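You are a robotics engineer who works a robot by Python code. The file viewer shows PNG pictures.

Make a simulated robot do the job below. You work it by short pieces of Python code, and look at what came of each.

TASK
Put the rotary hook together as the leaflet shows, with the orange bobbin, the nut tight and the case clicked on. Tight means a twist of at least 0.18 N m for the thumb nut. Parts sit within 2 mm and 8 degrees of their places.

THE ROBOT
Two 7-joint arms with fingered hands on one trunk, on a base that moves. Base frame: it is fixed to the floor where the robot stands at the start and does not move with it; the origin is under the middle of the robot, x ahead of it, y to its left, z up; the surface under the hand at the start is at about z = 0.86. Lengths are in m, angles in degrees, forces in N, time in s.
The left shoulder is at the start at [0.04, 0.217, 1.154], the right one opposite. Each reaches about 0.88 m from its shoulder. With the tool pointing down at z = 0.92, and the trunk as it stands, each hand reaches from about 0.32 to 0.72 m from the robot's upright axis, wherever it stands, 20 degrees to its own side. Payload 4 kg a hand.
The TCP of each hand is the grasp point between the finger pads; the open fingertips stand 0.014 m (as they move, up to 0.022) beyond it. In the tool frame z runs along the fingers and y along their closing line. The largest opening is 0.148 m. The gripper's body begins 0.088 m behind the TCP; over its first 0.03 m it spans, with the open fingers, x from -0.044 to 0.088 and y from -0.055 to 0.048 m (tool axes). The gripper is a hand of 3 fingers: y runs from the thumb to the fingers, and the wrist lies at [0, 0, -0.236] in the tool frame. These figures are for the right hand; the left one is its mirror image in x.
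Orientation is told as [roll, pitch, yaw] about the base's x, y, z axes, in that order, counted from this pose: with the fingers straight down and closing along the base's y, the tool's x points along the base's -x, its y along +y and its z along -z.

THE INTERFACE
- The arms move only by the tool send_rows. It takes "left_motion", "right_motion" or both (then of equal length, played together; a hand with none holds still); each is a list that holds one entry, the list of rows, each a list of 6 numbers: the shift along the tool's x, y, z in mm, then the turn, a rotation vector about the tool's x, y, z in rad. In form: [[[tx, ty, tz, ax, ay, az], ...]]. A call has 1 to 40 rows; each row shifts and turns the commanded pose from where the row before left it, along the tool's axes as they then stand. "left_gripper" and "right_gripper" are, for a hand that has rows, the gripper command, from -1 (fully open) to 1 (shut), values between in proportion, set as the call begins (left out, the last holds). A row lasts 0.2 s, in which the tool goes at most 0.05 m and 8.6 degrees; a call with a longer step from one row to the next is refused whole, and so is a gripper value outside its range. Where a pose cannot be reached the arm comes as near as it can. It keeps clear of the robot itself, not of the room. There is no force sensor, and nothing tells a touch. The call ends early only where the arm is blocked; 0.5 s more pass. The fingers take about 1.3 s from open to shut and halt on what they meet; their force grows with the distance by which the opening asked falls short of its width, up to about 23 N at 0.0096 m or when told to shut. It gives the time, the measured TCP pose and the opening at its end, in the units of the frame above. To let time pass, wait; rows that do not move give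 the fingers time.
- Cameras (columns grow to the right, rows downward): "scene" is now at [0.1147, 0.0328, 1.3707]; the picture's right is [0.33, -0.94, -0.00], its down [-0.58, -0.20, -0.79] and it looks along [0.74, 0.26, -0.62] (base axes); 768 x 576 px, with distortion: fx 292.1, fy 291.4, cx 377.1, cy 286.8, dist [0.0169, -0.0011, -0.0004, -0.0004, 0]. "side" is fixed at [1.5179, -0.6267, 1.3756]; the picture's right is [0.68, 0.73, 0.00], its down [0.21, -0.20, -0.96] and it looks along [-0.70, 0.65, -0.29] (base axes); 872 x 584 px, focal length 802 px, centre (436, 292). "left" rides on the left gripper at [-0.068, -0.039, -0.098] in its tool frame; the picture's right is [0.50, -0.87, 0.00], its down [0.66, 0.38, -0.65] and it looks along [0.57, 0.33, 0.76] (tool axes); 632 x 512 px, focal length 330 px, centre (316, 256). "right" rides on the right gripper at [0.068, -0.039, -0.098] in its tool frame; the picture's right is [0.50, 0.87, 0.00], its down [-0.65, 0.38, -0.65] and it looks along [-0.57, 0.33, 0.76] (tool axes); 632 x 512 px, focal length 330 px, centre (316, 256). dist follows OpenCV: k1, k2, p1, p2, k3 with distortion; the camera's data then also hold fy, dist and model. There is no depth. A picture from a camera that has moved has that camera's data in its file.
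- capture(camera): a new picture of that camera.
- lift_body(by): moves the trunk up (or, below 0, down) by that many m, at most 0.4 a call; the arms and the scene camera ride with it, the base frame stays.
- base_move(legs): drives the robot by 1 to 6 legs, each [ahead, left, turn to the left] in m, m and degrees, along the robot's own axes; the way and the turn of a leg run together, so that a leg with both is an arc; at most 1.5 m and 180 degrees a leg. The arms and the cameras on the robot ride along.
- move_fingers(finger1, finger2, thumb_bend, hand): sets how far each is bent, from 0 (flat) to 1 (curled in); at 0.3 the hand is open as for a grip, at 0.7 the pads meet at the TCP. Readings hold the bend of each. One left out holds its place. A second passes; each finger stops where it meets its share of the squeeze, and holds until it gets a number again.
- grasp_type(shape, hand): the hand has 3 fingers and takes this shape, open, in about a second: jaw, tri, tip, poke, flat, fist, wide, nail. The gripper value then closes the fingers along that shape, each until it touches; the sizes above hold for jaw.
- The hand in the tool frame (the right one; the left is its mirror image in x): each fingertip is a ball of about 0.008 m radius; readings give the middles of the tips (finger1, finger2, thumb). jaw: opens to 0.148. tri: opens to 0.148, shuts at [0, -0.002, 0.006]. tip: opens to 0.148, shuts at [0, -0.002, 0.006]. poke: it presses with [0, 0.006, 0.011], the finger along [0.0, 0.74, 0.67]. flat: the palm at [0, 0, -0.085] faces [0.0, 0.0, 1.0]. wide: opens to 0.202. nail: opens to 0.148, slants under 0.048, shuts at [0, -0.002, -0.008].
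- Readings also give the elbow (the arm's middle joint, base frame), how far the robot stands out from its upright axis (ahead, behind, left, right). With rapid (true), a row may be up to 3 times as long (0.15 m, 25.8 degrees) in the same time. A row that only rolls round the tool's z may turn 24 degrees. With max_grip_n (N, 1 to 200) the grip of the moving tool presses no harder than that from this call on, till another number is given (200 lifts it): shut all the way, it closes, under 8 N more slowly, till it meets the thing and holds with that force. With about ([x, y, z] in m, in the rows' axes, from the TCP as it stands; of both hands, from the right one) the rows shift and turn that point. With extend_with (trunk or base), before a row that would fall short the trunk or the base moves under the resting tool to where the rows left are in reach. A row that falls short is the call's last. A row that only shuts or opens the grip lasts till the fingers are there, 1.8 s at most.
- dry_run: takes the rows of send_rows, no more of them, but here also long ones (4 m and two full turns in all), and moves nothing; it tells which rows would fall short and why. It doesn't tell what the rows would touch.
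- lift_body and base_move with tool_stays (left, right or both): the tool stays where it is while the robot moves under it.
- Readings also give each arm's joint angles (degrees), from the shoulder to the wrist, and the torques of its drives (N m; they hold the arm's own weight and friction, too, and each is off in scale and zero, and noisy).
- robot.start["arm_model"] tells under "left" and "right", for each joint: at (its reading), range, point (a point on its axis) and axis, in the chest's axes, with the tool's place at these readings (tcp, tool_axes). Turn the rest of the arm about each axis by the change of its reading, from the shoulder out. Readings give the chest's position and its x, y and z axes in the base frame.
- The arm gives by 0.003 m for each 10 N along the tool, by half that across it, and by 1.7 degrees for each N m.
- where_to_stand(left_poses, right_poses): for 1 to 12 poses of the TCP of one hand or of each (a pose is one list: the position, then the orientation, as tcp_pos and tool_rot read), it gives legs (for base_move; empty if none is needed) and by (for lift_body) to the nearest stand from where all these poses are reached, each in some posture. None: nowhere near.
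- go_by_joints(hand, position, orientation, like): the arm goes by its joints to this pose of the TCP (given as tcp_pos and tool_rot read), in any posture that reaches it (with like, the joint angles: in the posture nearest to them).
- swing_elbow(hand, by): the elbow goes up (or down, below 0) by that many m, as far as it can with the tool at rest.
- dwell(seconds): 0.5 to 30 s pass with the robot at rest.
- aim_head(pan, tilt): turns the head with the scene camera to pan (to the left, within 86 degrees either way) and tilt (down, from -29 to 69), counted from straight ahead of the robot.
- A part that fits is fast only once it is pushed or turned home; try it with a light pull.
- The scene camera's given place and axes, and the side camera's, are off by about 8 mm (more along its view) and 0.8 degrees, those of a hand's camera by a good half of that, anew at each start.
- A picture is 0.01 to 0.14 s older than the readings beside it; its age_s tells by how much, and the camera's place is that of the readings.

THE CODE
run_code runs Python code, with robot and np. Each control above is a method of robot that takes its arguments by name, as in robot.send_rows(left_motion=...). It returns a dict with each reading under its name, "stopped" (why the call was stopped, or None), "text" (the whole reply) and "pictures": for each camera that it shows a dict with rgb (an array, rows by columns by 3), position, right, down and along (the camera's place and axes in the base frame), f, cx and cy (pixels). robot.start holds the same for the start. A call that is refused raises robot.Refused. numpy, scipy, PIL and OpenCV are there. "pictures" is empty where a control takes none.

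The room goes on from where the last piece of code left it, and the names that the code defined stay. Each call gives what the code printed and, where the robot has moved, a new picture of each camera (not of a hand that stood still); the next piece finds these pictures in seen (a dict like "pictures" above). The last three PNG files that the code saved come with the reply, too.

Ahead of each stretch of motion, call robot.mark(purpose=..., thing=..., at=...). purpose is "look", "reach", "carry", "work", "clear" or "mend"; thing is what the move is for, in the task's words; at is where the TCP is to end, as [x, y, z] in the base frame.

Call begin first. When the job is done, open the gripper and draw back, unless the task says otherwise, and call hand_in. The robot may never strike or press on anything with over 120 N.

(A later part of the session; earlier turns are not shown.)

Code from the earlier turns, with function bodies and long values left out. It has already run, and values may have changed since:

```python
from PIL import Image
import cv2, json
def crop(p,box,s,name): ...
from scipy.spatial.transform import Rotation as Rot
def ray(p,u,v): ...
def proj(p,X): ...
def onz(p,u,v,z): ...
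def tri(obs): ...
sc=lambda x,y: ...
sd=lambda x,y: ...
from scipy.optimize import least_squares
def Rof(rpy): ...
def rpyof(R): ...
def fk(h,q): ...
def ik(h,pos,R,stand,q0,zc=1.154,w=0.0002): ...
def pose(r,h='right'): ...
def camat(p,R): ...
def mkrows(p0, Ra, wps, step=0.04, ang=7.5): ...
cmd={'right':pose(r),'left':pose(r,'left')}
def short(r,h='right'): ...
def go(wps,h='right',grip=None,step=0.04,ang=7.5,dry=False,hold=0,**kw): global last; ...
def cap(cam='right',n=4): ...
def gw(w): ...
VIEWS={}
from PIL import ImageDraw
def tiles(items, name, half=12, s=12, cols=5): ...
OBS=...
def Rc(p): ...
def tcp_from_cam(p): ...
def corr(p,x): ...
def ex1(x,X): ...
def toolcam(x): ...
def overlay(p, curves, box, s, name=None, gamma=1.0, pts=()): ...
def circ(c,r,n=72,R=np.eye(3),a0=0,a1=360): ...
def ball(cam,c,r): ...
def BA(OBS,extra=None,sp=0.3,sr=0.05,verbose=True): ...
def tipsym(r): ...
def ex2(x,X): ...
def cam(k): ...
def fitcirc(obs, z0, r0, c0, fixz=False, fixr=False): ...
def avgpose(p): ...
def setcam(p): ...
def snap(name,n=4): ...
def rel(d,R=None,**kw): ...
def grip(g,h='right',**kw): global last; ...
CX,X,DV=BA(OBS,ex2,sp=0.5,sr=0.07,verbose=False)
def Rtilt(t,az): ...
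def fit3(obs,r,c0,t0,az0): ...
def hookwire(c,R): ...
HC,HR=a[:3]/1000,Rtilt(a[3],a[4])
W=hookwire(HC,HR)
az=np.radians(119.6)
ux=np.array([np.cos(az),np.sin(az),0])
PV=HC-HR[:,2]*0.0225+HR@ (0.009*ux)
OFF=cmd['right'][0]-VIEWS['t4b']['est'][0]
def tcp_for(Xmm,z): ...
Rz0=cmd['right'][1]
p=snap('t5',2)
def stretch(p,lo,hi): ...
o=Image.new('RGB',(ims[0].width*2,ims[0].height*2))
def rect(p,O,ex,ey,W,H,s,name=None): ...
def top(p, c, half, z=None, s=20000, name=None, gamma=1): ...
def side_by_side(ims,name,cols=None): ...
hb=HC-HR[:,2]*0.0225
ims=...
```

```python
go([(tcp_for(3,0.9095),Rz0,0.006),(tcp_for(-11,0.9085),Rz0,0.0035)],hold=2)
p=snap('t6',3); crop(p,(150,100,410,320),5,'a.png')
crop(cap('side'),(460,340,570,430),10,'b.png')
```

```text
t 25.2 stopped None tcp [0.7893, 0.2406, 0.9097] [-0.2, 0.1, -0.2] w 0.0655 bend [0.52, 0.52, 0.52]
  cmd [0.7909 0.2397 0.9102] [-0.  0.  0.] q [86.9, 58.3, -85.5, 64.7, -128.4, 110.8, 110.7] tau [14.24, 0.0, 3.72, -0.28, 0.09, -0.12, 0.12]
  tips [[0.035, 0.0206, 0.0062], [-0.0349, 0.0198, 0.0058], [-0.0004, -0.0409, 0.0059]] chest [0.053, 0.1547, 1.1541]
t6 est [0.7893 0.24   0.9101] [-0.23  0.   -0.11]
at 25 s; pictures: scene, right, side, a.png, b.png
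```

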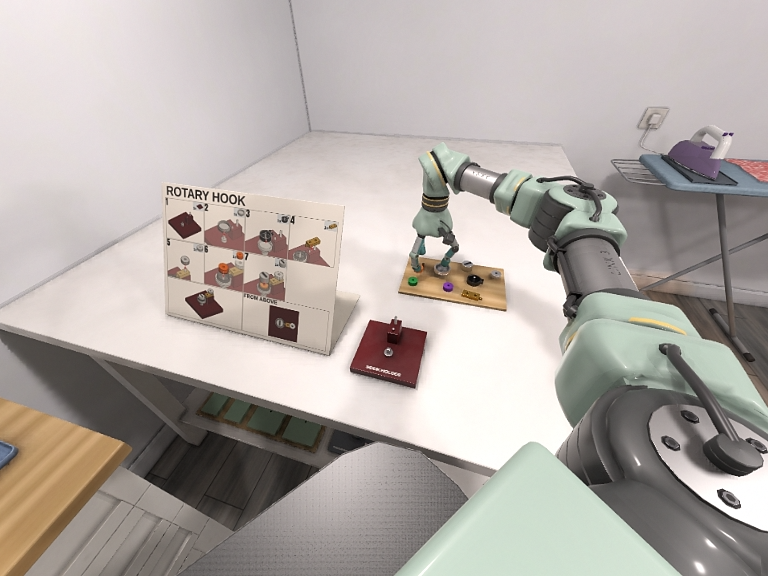

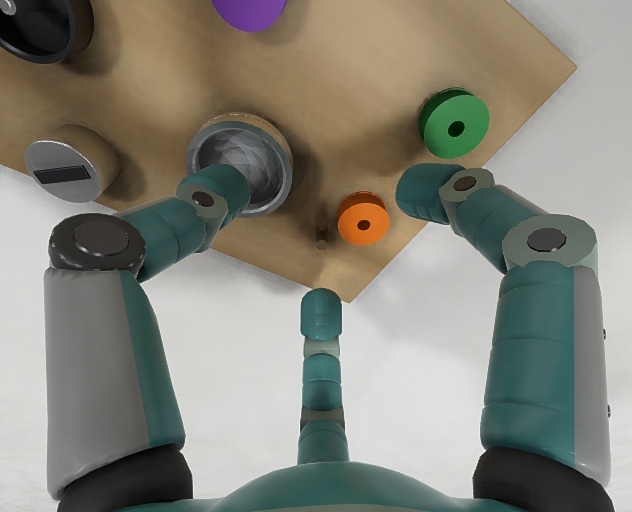

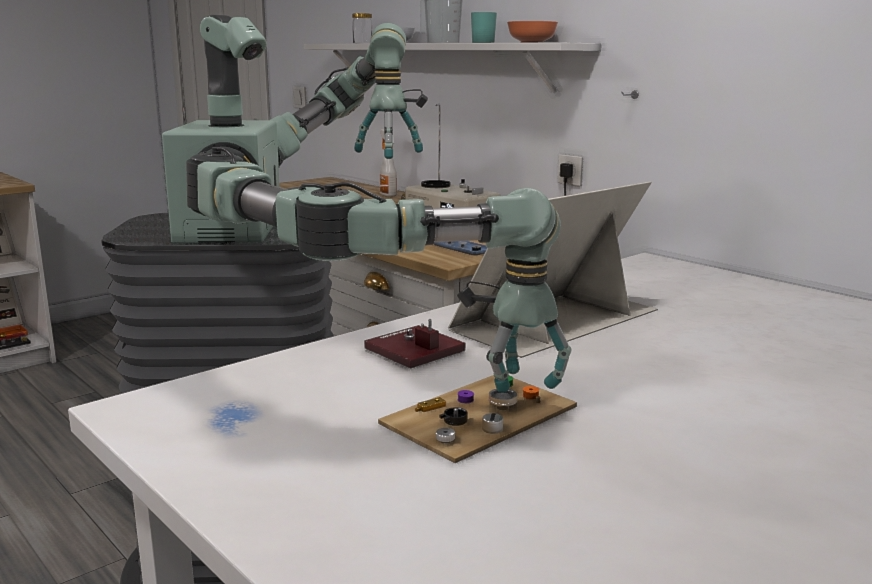

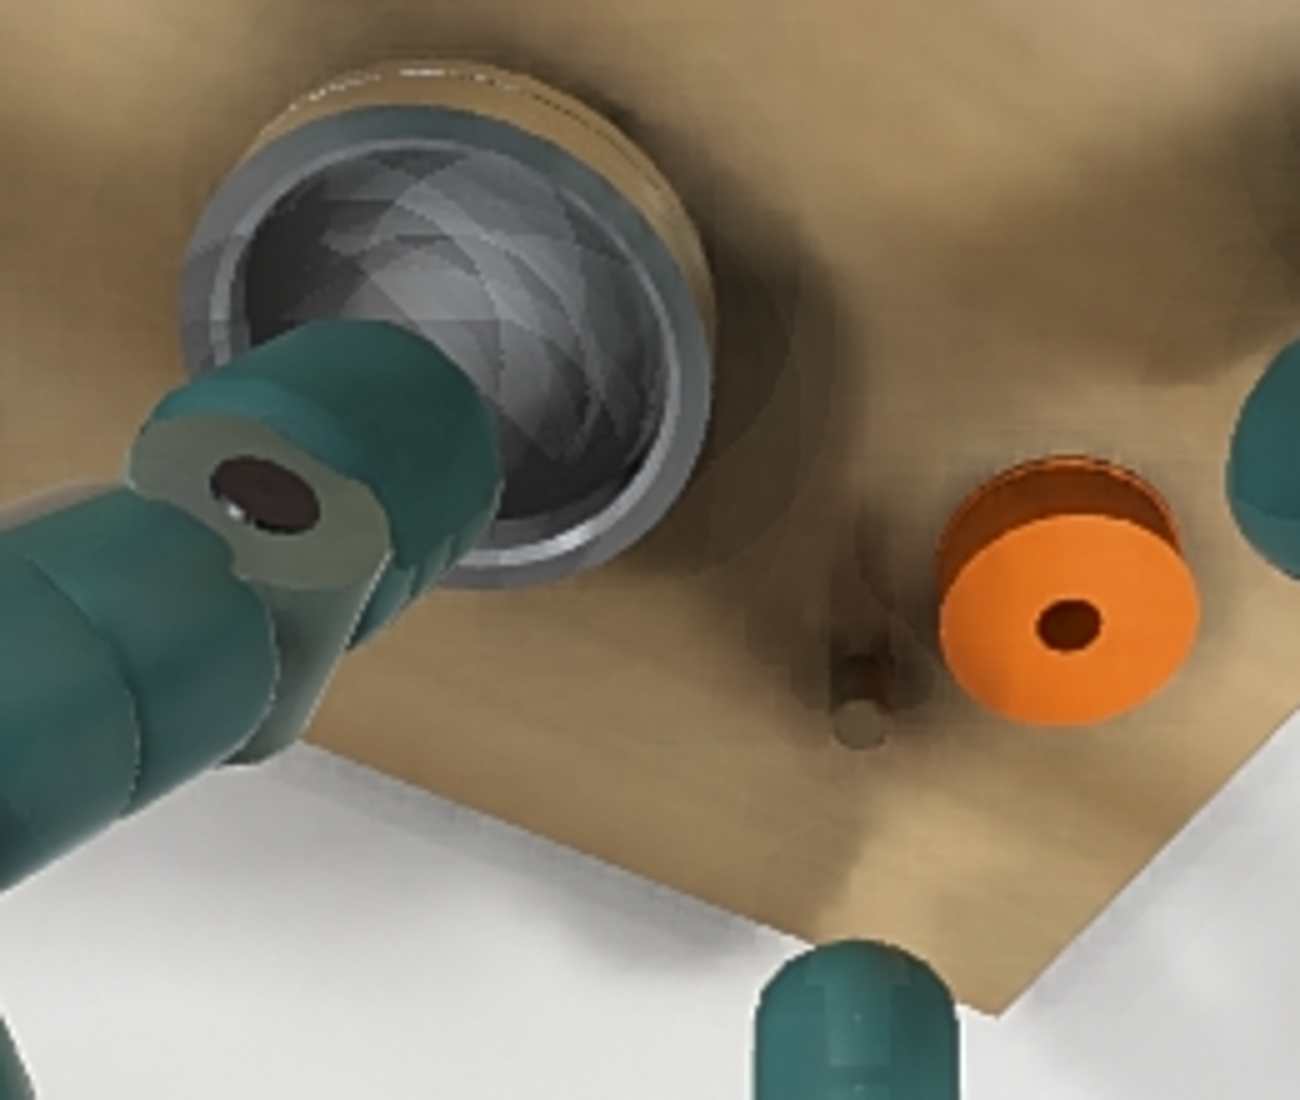

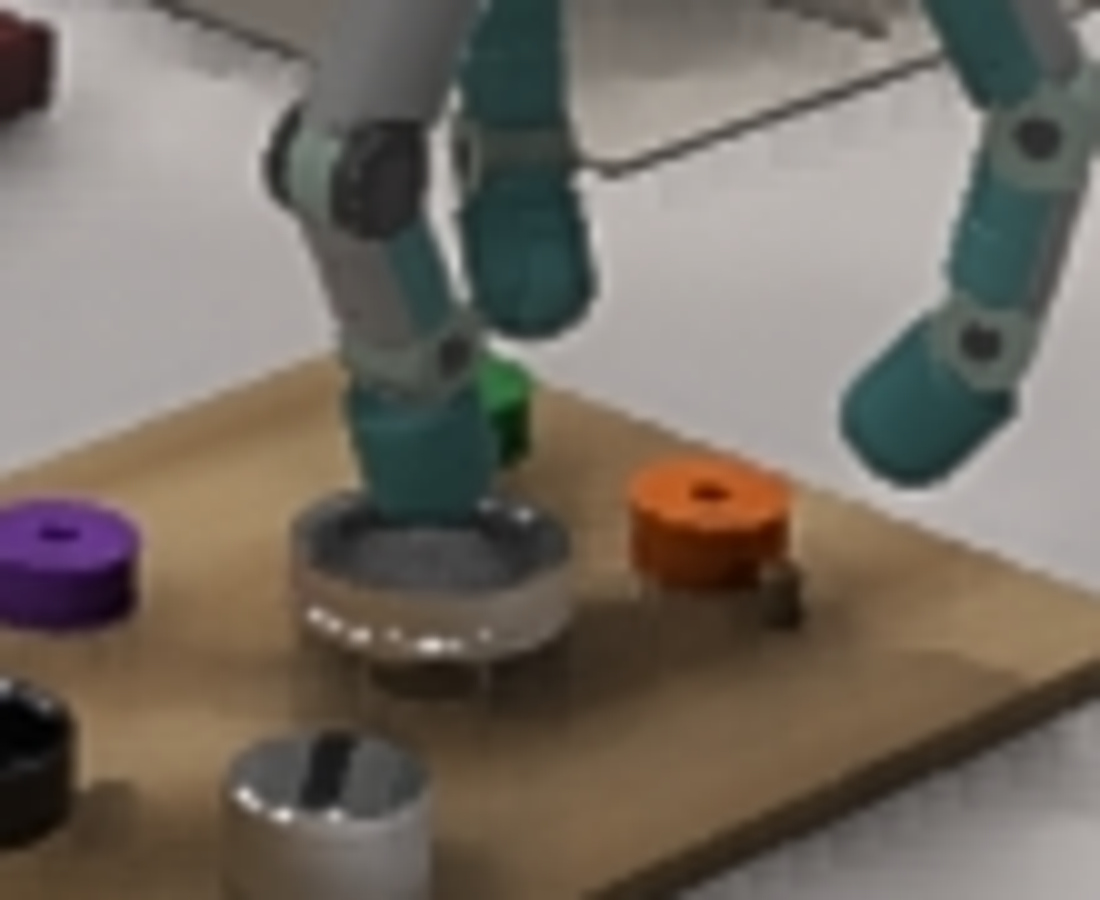

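```python
def refine(k,obs,sp=0.6,sr=0.08,Xs=None):
    Xs=Xs or X; P3=np.array([Xs[n] for n in obs]); uv=np.array(list(obs.values()))
    s=least_squares(lambda d:np.r_[(proj(corr(VIEWS[k],CX+d),P3)-uv).ravel()/0.4,d[:3]/sp,d[3:]/sr],np.zeros(6),loss='soft_l1')
    DV[k]=s.x; print(k,'dv',s.x.round(2),'res px',(s.fun[:-6]*0.4).round(1)); OBS[k]=obs
def truetcp(k):
    c=cam(k); tc=toolcam(CX); R=Rc(c)@Rc(tc).T; return c['position']-R@tc['position'],R
refine('t6',{'tA':(577,67.5),'tB':(349.6,303.4),'orange':(363.7,225),'green':(456,129),'peg':(322,245)})
rim6=[(150+x/5,100+y/5) for x,y in [(181,310),(230,180),(400,105),(560,150),(670,260),(712,390),(660,530),(500,590)]]
a,e=fitcirc([(cam('t6'),rim6)],0.8878,0.021,(0.78,0.2),fixz=True); print(a,e, truetcp('t6')[0])
OFF=cmd['right'][0]-truetcp('t6')[0]; print(OFF)
robot.mark(purpose="reach",thing="hook cup",at=[round(a[0],4),round(a[1],4),0.887])
go([(np.array([a[0],a[1]+0.004,0.911])+OFF,Rz0,0.02),(np.array([a[0],a[1],0.902])+OFF,Rz0,0.02),(np.array([a[0],a[1],0.887])+OFF,Rz0,0.01)],grip=gw(0.060))
HOOK1=a
p=snap('t7',3); crop(p,(216,140,426,340),5,'a.png')
```

```text
t6 dv [ 0.48 -0.21  0.16  0.01  0.02  0.  ] res px [ 0.  -0.  -0.   0.1  0.1  0.1 -0.1  0.1  0.2 -0.3]
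[0.7886 0.2016 0.8878 0.0212] [-0.03  0.07  0.19 -0.07 -0.36  0.03  0.5  -0.33] [0.789  0.2404 0.9098]
[ 0.002  -0.0007  0.0003]
t 26.7 stopped None tcp [0.7886, 0.2011, 0.8872] [-0.2, 0.1, -0.2] w 0.0608 bend [0.54, 0.54, 0.53]
  cmd [0.7905 0.2009 0.8873] [-0.  0. -0.] q [83.1, 63.7, -84.3, 69.1, -127.0, 107.2, 111.5] tau [12.24, 0.62, 4.25, -0.03, 0.24, -0.25, 0.12]
  tips [[0.0321, 0.0193, 0.0046], [-0.0323, 0.0187, 0.0056], [0.0006, -0.0382, 0.0063]] chest [0.053, 0.1544, 1.1541]
t7 est [0.7885 0.2014 0.8874] [-0.17  0.05 -0.08]
at 27 s; pictures: scene, right, side, a.png
```

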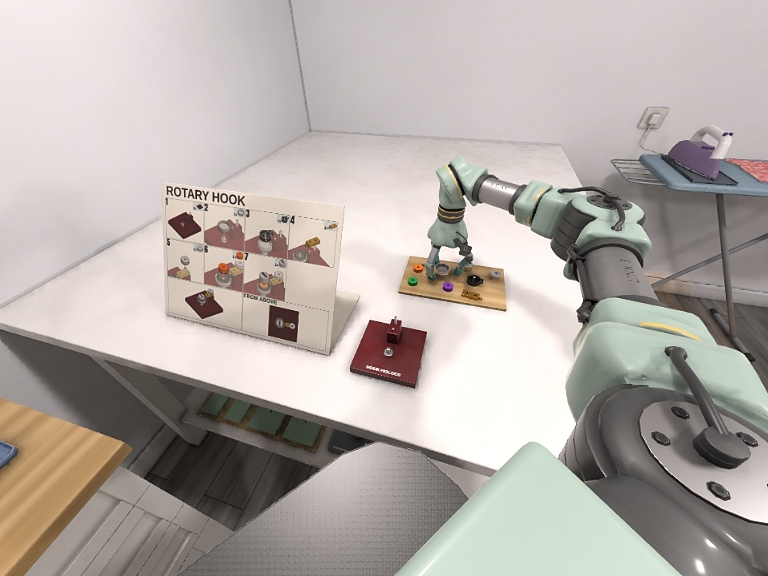

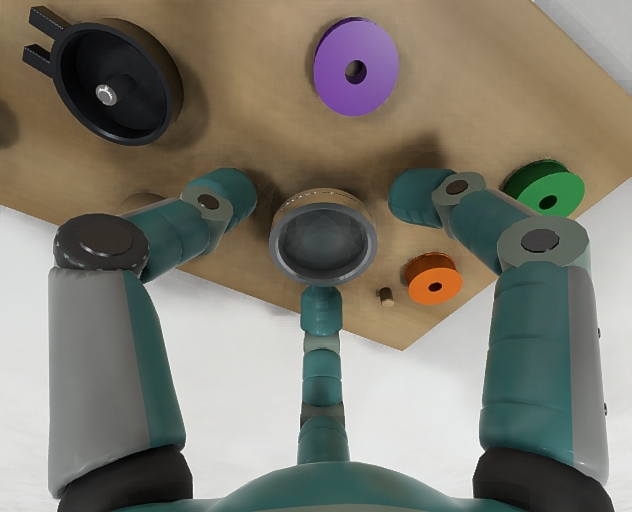

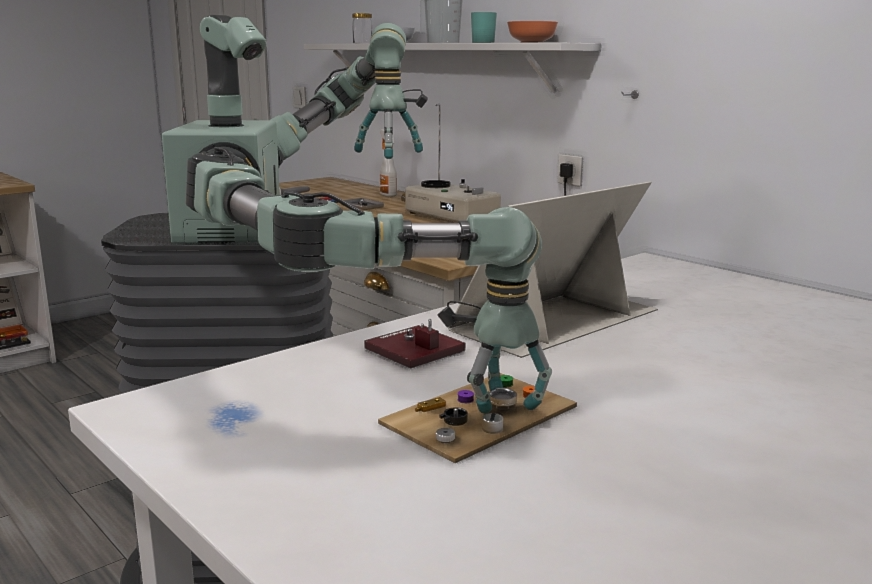

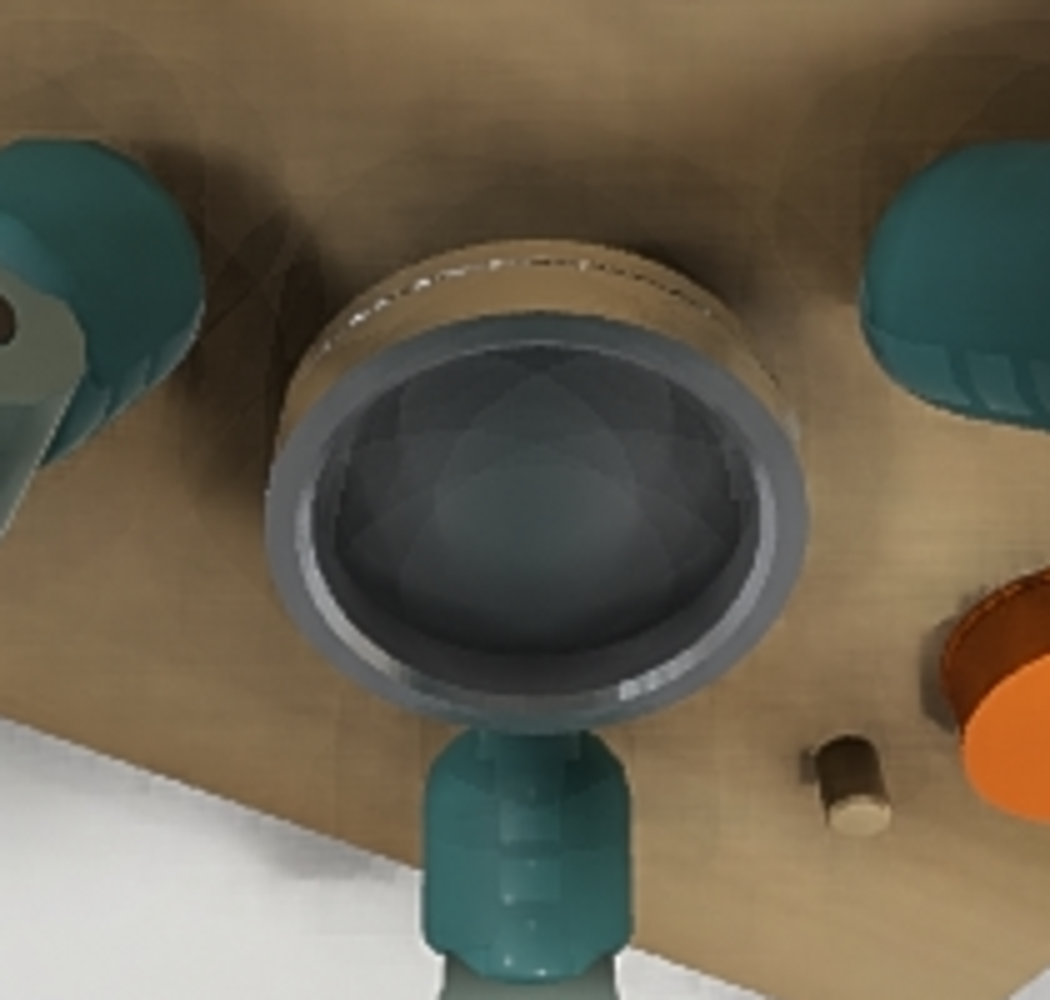

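```python
grip(gw(0.037),max_grip_n=8)
pa=snap('t8',2); sa=cap('side',3)
robot.mark(purpose="carry",thing="hook cup",at=[0.492,0.275,0.91])
rel([0,0,0.008],step=0.004,hold=2)
pb=snap('t9',2); sb=cap('side',3)
side_by_side([overlay(q,[],(216,150,426,330),3.6) for q in(pa,pb)],'a.png')
side_by_side([overlay(q,[],(470,355,550,425),10) for q in(sa,sb)],'b.png')
```

```text
t 28.1 stopped None tcp [0.7886, 0.2011, 0.8871] [-0.2, 0.1, -0.2] w 0.0414 bend [0.6, 0.61, 0.59]
  cmd [0.7905 0.2009 0.8873] [-0.  0. -0.] q [83.0, 63.8, -84.3, 69.2, -127.0, 107.2, 111.5] tau [12.5, 1.03, 4.23, 0.11, 0.1, -0.1, 0.15]
  tips [[0.0227, 0.0143, 0.0051], [-0.0228, 0.0127, 0.0048], [0.0001, -0.0268, 0.0045]] chest [0.0531, 0.1545, 1.1541]
t8 est [0.7885 0.2014 0.8873] [-0.17  0.03 -0.07]
t 29.0 stopped None tcp [0.7885, 0.2015, 0.8927] [-0.2, 0.0, -0.2] w 0.0413 bend [0.6, 0.61, 0.59]
  cmd [0.7905 0.2009 0.8953] [-0.  0. -0.] q [84.1, 63.9, -84.6, 69.4, -127.5, 108.4, 111.0] tau [13.16, 0.56, 3.79, -0.39, 0.1, -0.07, 0.12]
  tips [[0.0221, 0.0131, 0.0041], [-0.0217, 0.0137, 0.0056], [0.0001, -0.0268, 0.0045]] chest [0.053, 0.1545, 1.1541]
t9 est [0.7887 0.2015 0.8943] [-0.24 -0.05 -0.08]
at 29 s; pictures: scene, right, side, a.png, b.png
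```

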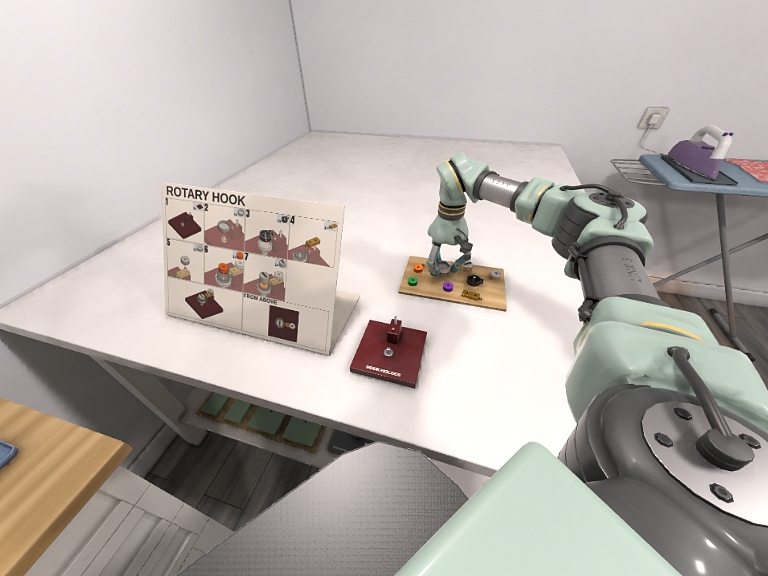

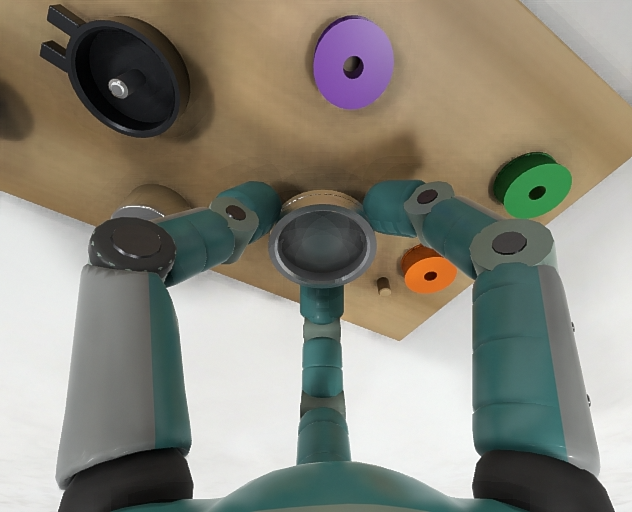

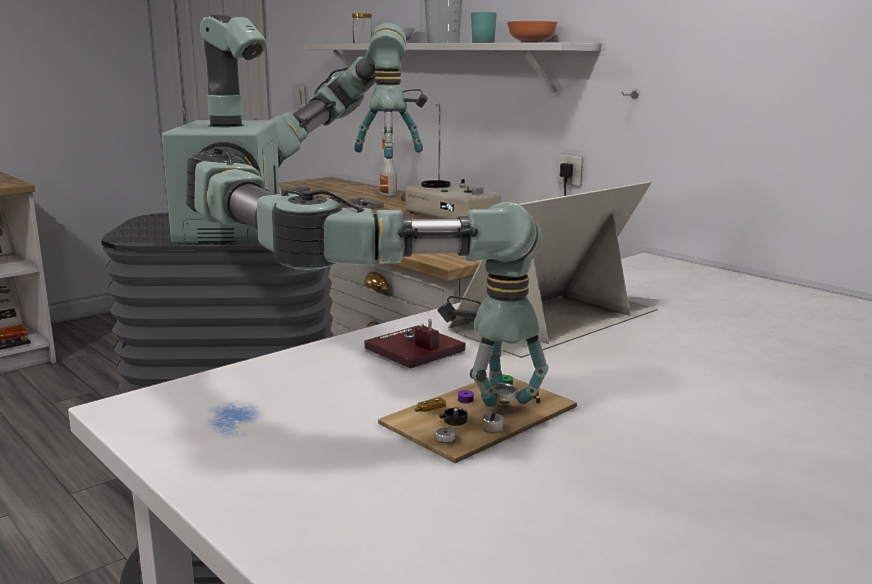

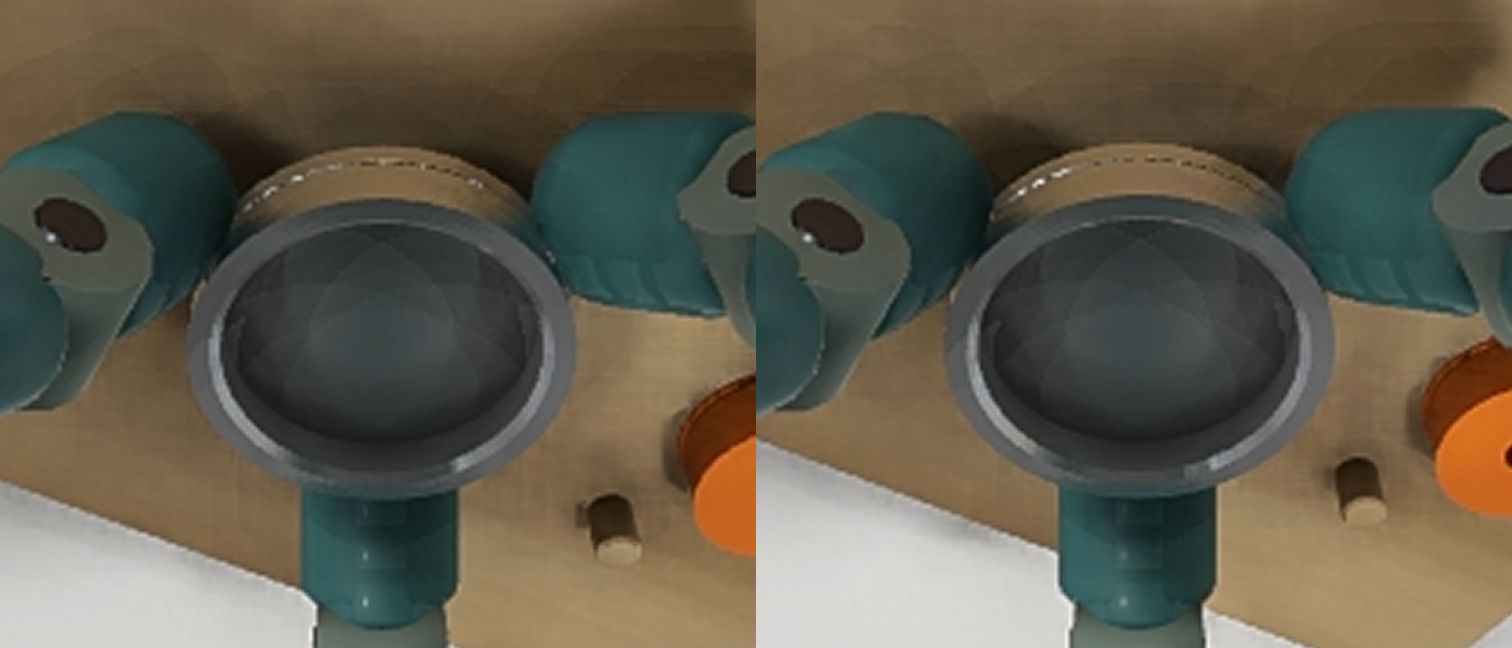

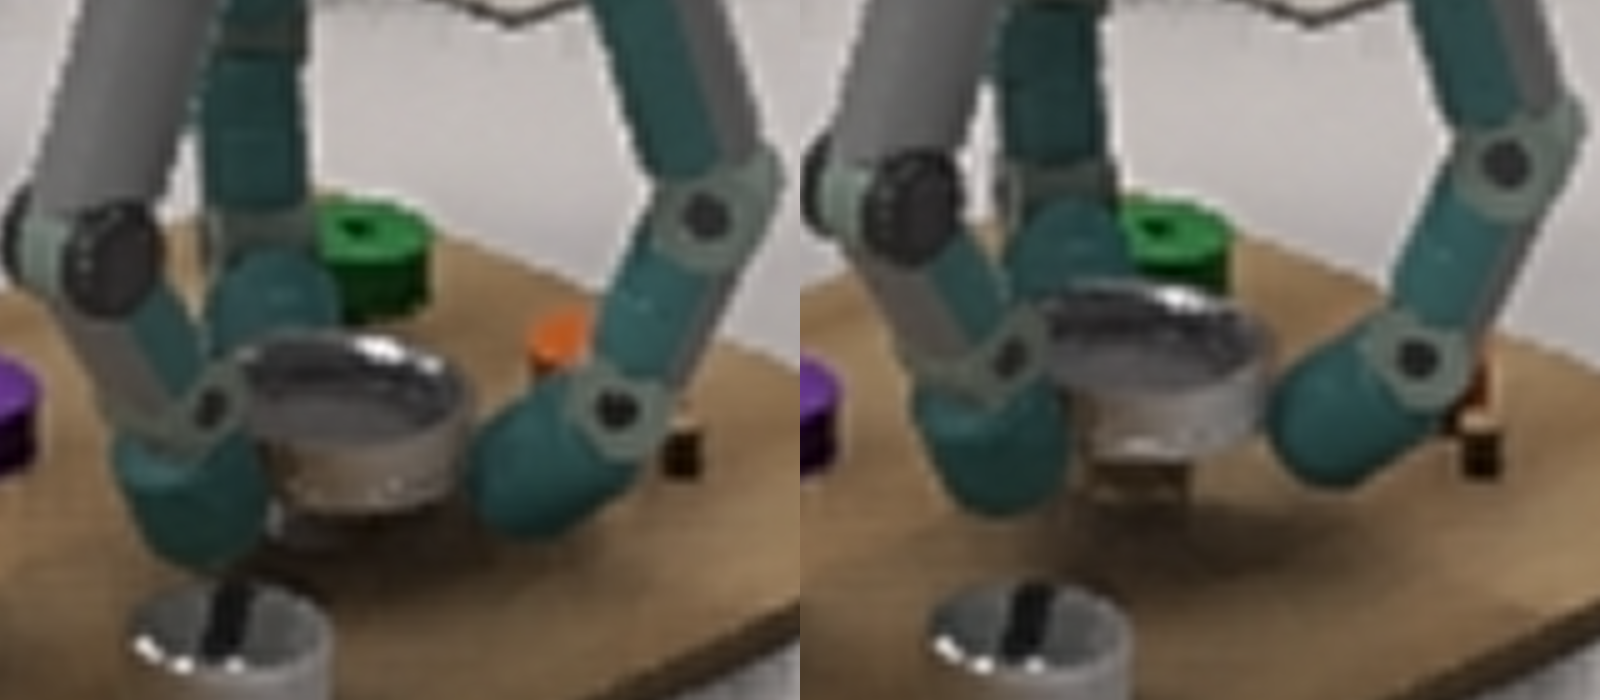

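```python
last=robot.dwell(seconds=1.5); short(last)
pc=snap('t10',4)
from scipy.ndimage import map_coordinates
def edgepts(p,curve,w=3.0,sign=0,chan=None,minc=4):
    # strongest edge across a projected curve (Nx2 px)
    g=p['rgb'].astype(float); out=[]
    T=np.gradient(curve,axis=0); N=np.stack([T[:,1],-T[:,0]],1); N/=np.linalg.norm(N,axis=1)[:,None]
    ss=np.arange(-w-0.5,w+0.51,0.1)
    for c,n in zip(curve,N):
        q=c+ss[:,None]*n-0.5
        v=np.stack([map_coordinates(g[...,k],[q[:,1],q[:,0]],order=1) for k in range(3)],1)
        d=v[10:]-v[:-10]; m=np.linalg.norm(d,axis=1) if sign==0 else sign*d.sum(1)
        i=np.argmax(m)
        if m[i]<minc or i==0 or i==len(m)-1: continue
        lo,hi=i,i
        while lo>0 and m[lo-1]>0.6*m[i]: lo-=1
        while hi<len(m)-1 and m[hi+1]>0.6*m[i]: hi+=1
        ww=m[lo:hi+1]-0.6*m[i]; out.append(c+n*(ss[5:-5][lo:hi+1]@ww/ww.sum()))
    return np.array(out)
def tcam(k):
    tc=toolcam(CX); tc['rgb']=VIEWS[k]['rgb']; return tc
def fitring(cm,c0,R0_,r,w=3,arcs=((0,360),),free_tilt=True,free_r=False,fixz=False,it=3,sign=0,tp=None):
    c=np.array(c0,float); R=R0_.copy(); 
    for k in range(it):
        pts=np.concatenate([edgepts(cm,proj(cm,circ(c,r,n=max(4,int((b-a)/4)),R=R,a0=a,a1=b)),w if k==0 else min(w,2),sign) for a,b in arcs])
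        rays=[ray(cm,*q) for q in pts]; o=rays[0][0]; D=np.array([d for _,d in rays])
        def f(a):
            Rr=R0_@Rot.from_rotvec([a[3],a[4],0],degrees=True).as_matrix(); n=Rr[:,2]; cc=a[:3]/1000
            x=o+D*(((cc-o)@n)/(D@n))[:,None]
            return np.r_[(np.linalg.norm(x-cc,axis=1)*1000-a[5])/0.1,a[3:5]/(5 if free_tilt else 1e-3),(a[5]-r*1000)/(5 if free_r else 1e-4),(a[2]-c0[2]*1000)/(1e-4 if fixz else 20)]
        s=least_squares(f,np.r_[c*1000,0,0,r*1000],loss='cauchy'); a=s.x
        c=a[:3]/1000; R=R0_@Rot.from_rotvec([a[3],a[4],0],degrees=True).as_matrix()
        if free_r: r=a[5]/1000
    print('ring c',a[:3].round(2),'tilt',a[3:5].round(2),'r',a[5].round(2),'n',len(pts),'mad',np.median(np.abs(s.fun[:-4])).round(2)*0.1)
    return c,R,r,pts
for k in('t7','t8','t9','t10'):
    c,R,r_,pts=fitring(tcam(k),[0,0,-0.0005],np.eye(3),0.021)
overlay(tcam('t10'),[(circ(c,r_,R=R),'yellow')],(256,180,390,300),8,'a.png',0.7,pts);
```

```text
t 30.5 stopped None tcp [0.7886, 0.2016, 0.8927] [-0.2, 0.1, -0.2] w 0.0411 bend [0.6, 0.61, 0.59]
  cmd [0.7905 0.2009 0.8953] [-0.  0. -0.] q [84.1, 63.9, -84.6, 69.4, -127.4, 108.4, 111.0] tau [12.9, 0.37, 3.92, -0.27, 0.1, -0.07, 0.14]
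  tips [[0.0221, 0.0131, 0.0041], [-0.024, 0.012, 0.0053], [0.0001, -0.0268, 0.0045]] chest [0.0531, 0.1545, 1.1541]
t10 est [0.7888 0.2016 0.8943] [-0.23 -0.   -0.09]
ring c [ 0.56 -0.17 -1.92] tilt [-0.11  0.22] r 21.0 n 90 mad 0.054000000000000006
ring c [-0.33 -0.21 -1.24] tilt [1.4  3.75] r 21.0 n 82 mad 0.126
ring c [-0.03 -0.19 -2.27] tilt [-0.35  0.21] r 21.0 n 90 mad 0.061
ring c [-0.12 -0.35 -2.21] tilt [ 0.35 -0.17] r 21.0 n 91 mad 0.057999999999999996
at 31 s; pictures: scene, side, a.png
```

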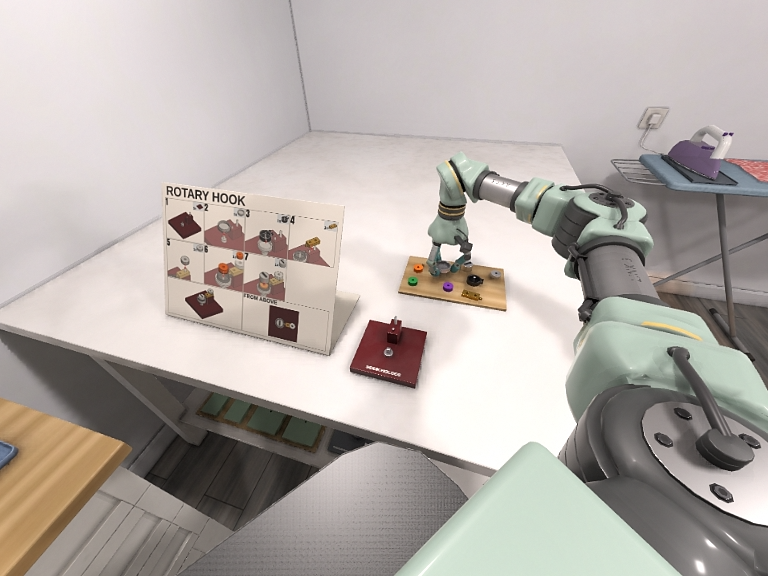

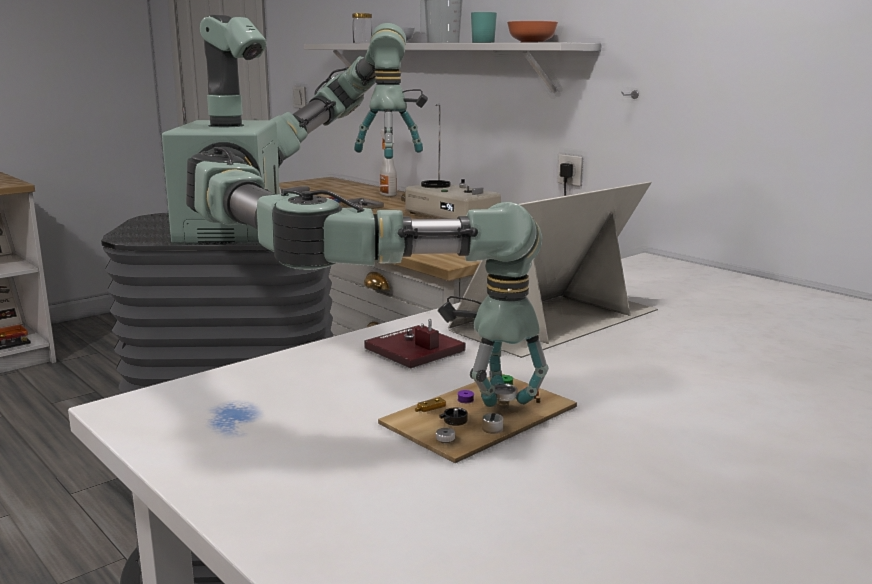

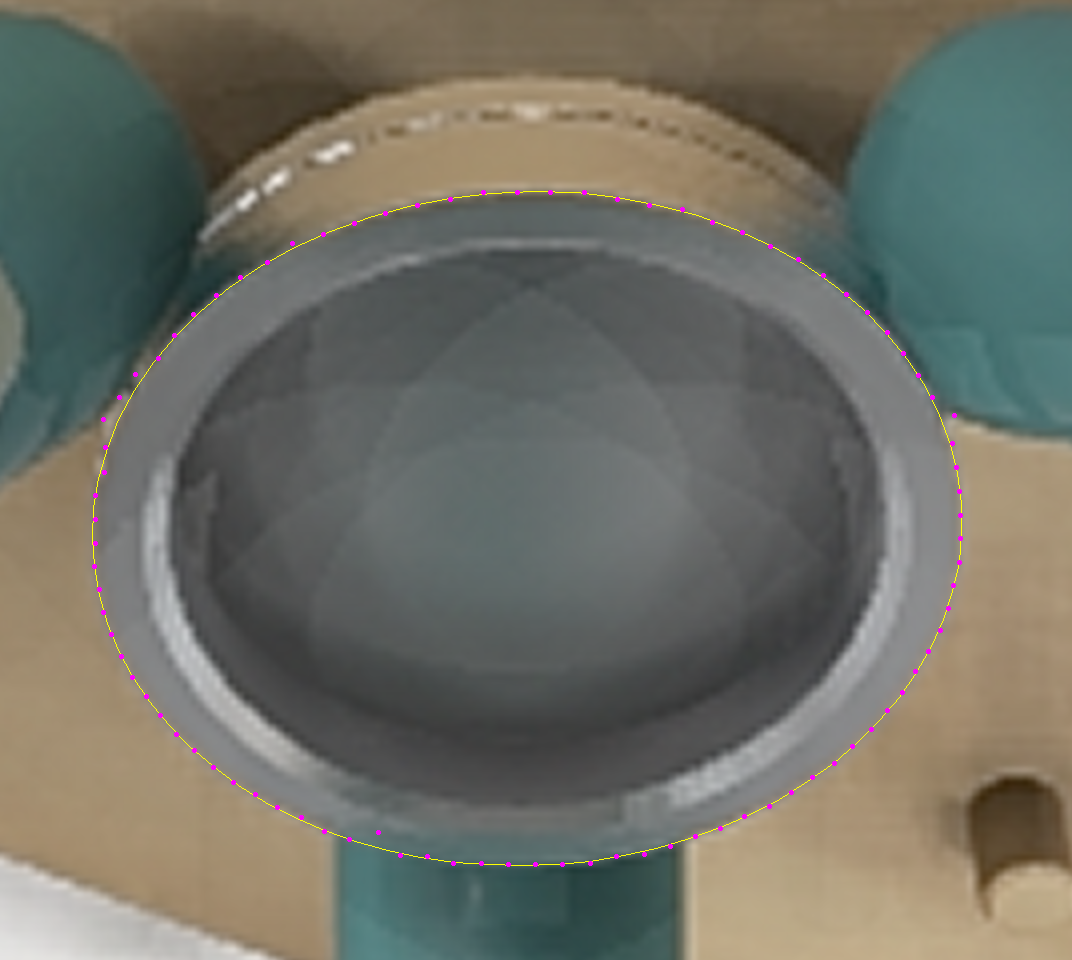

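```python
OFF=np.array([0.0015,-0.0005,0.0005])
c0=cmd['right'][0]
go([(c0+[0,0,0.025],Rof([0,0,0]),0.0125),(c0+[-0.025,0.006,0.06],Rof([0,0,1]),0.022),([0.72,0.22,0.975],Rof([0,0,3]),0.03),([0.54,0.265,0.975],Rof([0,0,12]),0.037),(np.array([0.492,0.2752,0.968])+OFF,Rof([0,0,14]),0.025)])
p=snap('h2',4)
c,R,r_,pts=fitring(tcam('h2'),[0,0,-0.002],np.eye(3),0.021)
crop(p,(166,20,466,300),4,'a.png')
```

```text
t 34.0 stopped None tcp [0.4905, 0.2755, 0.9682] [-0.4, 0.0, 14.0] w 0.0406 bend [0.61, 0.61, 0.59]
  cmd [0.4935 0.2747 0.9685] [ 0. -0. 14.] q [90.3, 57.6, -78.3, 128.9, -125.4, 123.5, 155.5] tau [10.95, -1.68, 4.13, -0.87, 0.25, -0.12, 0.12]
  tips [[0.0218, 0.0122, 0.0046], [-0.0224, 0.0124, 0.0048], [0.0001, -0.0268, 0.0045]] chest [0.0523, 0.1547, 1.1507]
h2 est [0.4901 0.276  0.9681] [-0.32 -0.01 13.93]
ring c [ 0.12 -0.17 -2.2 ] tilt [ 0.43 -0.19] r 21.0 n 89 mad 0.07600000000000001
at 34 s; pictures: scene, right, side, a.png
```

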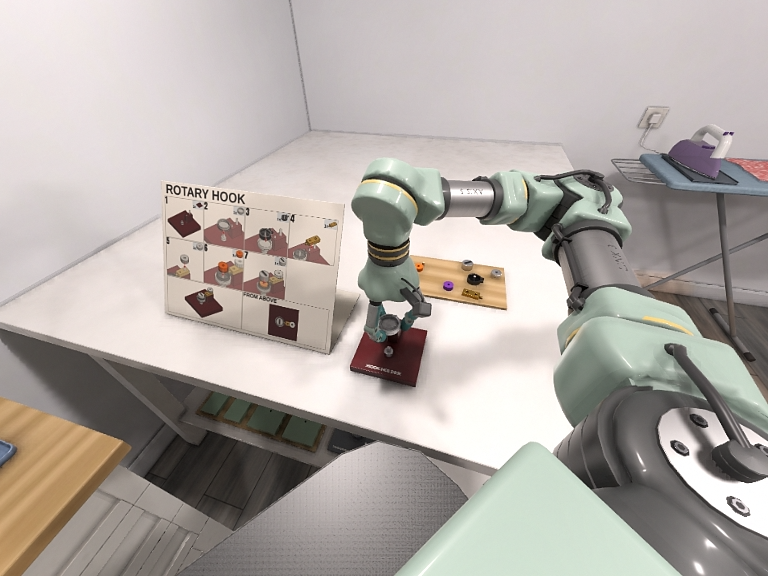

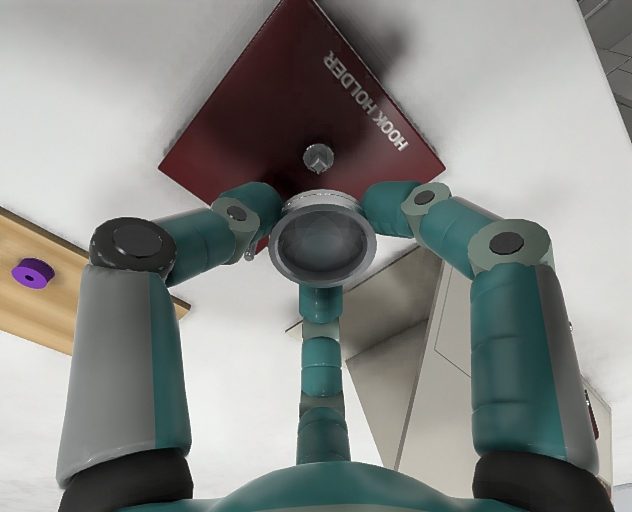

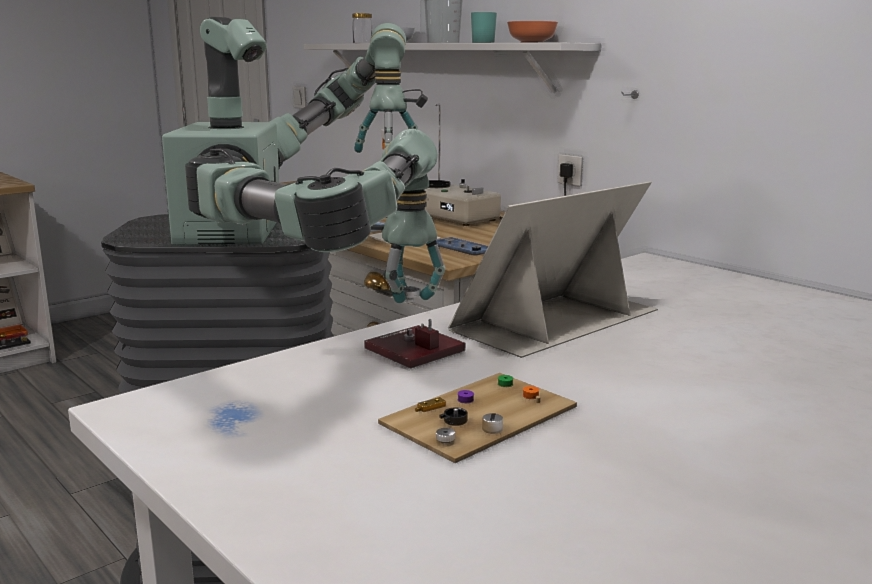

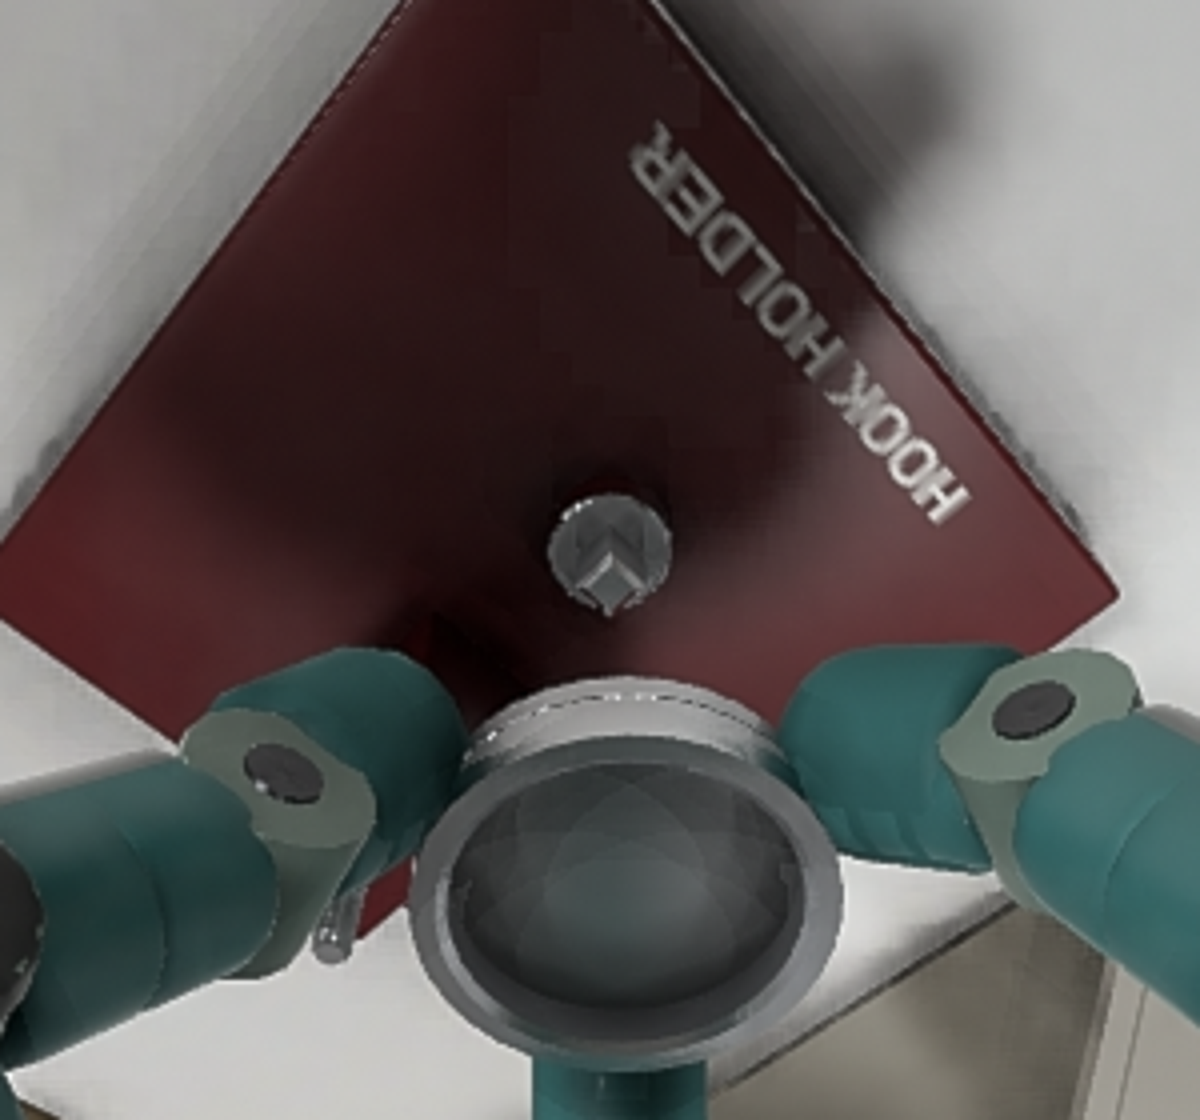

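```python
OBS['h2']={'hA':(446,168.8),'hC':(157.8,168),'shaft':(318.5,166.5),'stud':(249,257),'purple':(28.5,277.7),'tA':(190.5,308.5)}
tiles([(VIEWS['h2'],*uv,n) for n,uv in OBS['h2'].items()],'a.png',half=10,s=14,cols=3)
```

```text
at 34 s; pictures: a.png
```

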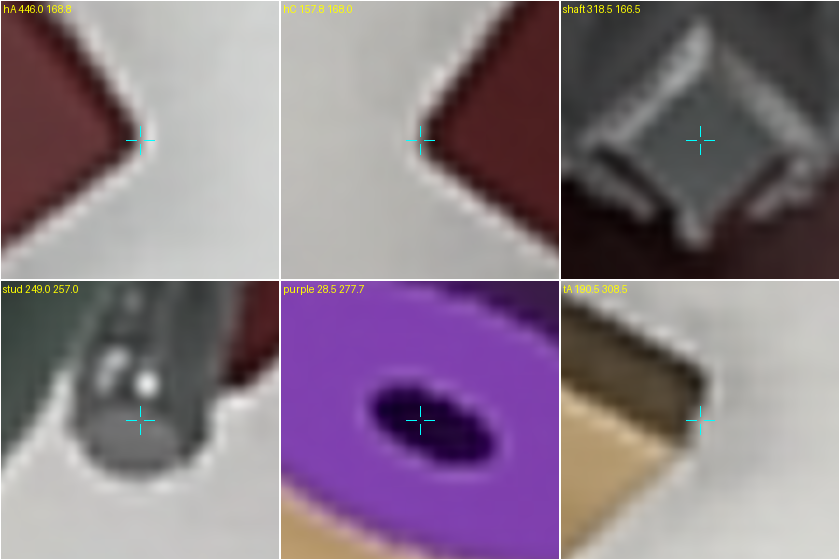

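```python
OBS['h2']={'hA':(446.5,168.8),'hC':(157.4,168),'shaft':(318.8,166.9),'stud':(248.4,258.6),'purple':(29.4,278.1),'tA':(189.7,310.3)}
OBS['h1']['stud']=(302.3,219.5)
CX,X,DV=BA(OBS,ex2,sp=0.7,sr=0.07)
print('tcp h2',truetcp('h2')[0],rpyof(truetcp('h2')[1]))
hc=(X['hA']+X['hB']+X['hC']+X['hD'])/4; e=(X['hB']+X['hC']-X['hA']-X['hD']); e2=(X['hA']+X['hB']-X['hC']-X['hD'])
HYAW=(np.degrees(np.arctan2(e[1],e[0]))+np.degrees(np.arctan2(e2[1],e2[0]))-90)/2; RH=Rot.from_euler('z',HYAW,degrees=True).as_matrix()
print(HYAW,np.linalg.norm(e)/2,np.linalg.norm(e2)/2)
for n in('shaft','pin','stud','hA','hB','hC','hD'): print(n,RH.T@(X[n]-hc)*1000)
for z in(0.908,0.909,0.910): print(z,[ (RH.T@(onz(cam('h1'),*uv,z)-hc)*1000).round(1) for uv in [(331.8,171.7),(345.9,196.3),(281,196.5)]], proj(cam('s0'),onz(cam('h1'),331.8,171.7,z)))
```

```text
x [-3.2378 -0.788  -4.1133  0.1595  0.1715  0.1   ] sd [0.3285 1.1536 1.7778 0.145  0.1061 0.0949] cost 17.632524160958187
dv h1 [-0.76  0.28  0.01 -0.01 -0.03 -0.  ]
dv t1 [-0.08 -1.06 -0.15  0.01 -0.03  0.08]
dv leaf [ 0.72 -0.05  0.13  0.    0.07  0.02]
dv v0 [ 0.78  1.48 -1.89  0.16  0.09 -0.07]
dv v1 [-0.28 -0.1  -0.13  0.01 -0.01 -0.01]
dv s0 [ 5.08  1.21 -6.91  0.16  0.21 -0.18]
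dv t2 [ 0.02 -0.05  0.22  0.    0.01 -0.02]
dv t4 [ 0.03 -0.14 -0.24  0.01  0.02 -0.03]
dv t6 [ 0.41 -0.22  0.16  0.01  0.01 -0.  ]
dv h2 [-0.19  0.32 -0.45 -0.04 -0.03 -0.01]
bpin [0.7738 0.118  0.8827] [1.1 0.7 1.9]
green [0.7327 0.27   0.8763] [1.  0.9 1.9]
hA [0.4437 0.3413 0.8756] [0.9 1.1 1.9]
hB [0.5726 0.3385 0.8756] [1.  0.9 1.9]
hC [0.5698 0.2098 0.8756] [0.9 0.8 1.9]
hD [0.4416 0.2127 0.8757] [0.9 0.9 1.9]
nut [0.8091 0.0635 0.8792] [1.2 0.7 2. ]
orange [0.7899 0.2651 0.8763] [1.1 0.8 1.9]
peg [0.8127 0.2548 0.8737] [1.2 0.8 2. ]
pin [0.5286 0.2747 0.9145] [0.9 0.9 1.9]
purple [0.7327 0.1796 0.8763] [1.  0.7 1.9]
shaft [0.4922 0.2759 0.8949] [0.9 0.9 1.9]
stud [0.5483 0.2748 0.9281] [0.9 0.9 1.9]
tA [0.6928 0.2999 0.8644] [1.  0.9 1.9]
tB [0.8527 0.2998 0.8645] [1.2 0.9 1.9]
tC [0.8526 0.0395 0.8645] [1.3 0.8 1.9]
tD [0.6928 0.0395 0.8644] [1.3 0.9 1.9]
tcp h2 [0.4903 0.2758 0.9687] [-0.3184 -0.055  13.9137]
-1.1807185674783511 0.12859135691904586 0.12861492310824463
shaft [-14.7116  -0.0191  19.3173]
pin [21.6512 -0.3947 38.9054]
stud [41.4254  0.1108 52.462 ]
hA [-64.5877  64.402   -0.0202]
hB [64.3679 64.2127  0.0053]
hC [ 64.2233 -64.4325  -0.0197]
hD [-64.0035 -64.1823   0.0346]
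0.908 [array([ 13.9, -10.7,  32.4]), array([13.7,  9.8, 32.4]), array([ 51.9, -11.2,  32.4])] [[415.1408 327.7085]]
0.909 [array([ 13.7, -11.2,  33.4]), array([13.5,  9.2, 33.4]), array([ 51.5, -11.7,  33.4])] [[414.8725 327.2055]]
0.91 [array([ 13.5, -11.6,  34.4]), array([13.3,  8.6, 34.4]), array([ 51.1, -12.1,  34.4])] [[414.604  326.7021]]
at 34 s; pictures: none, as the robot has not moved
```

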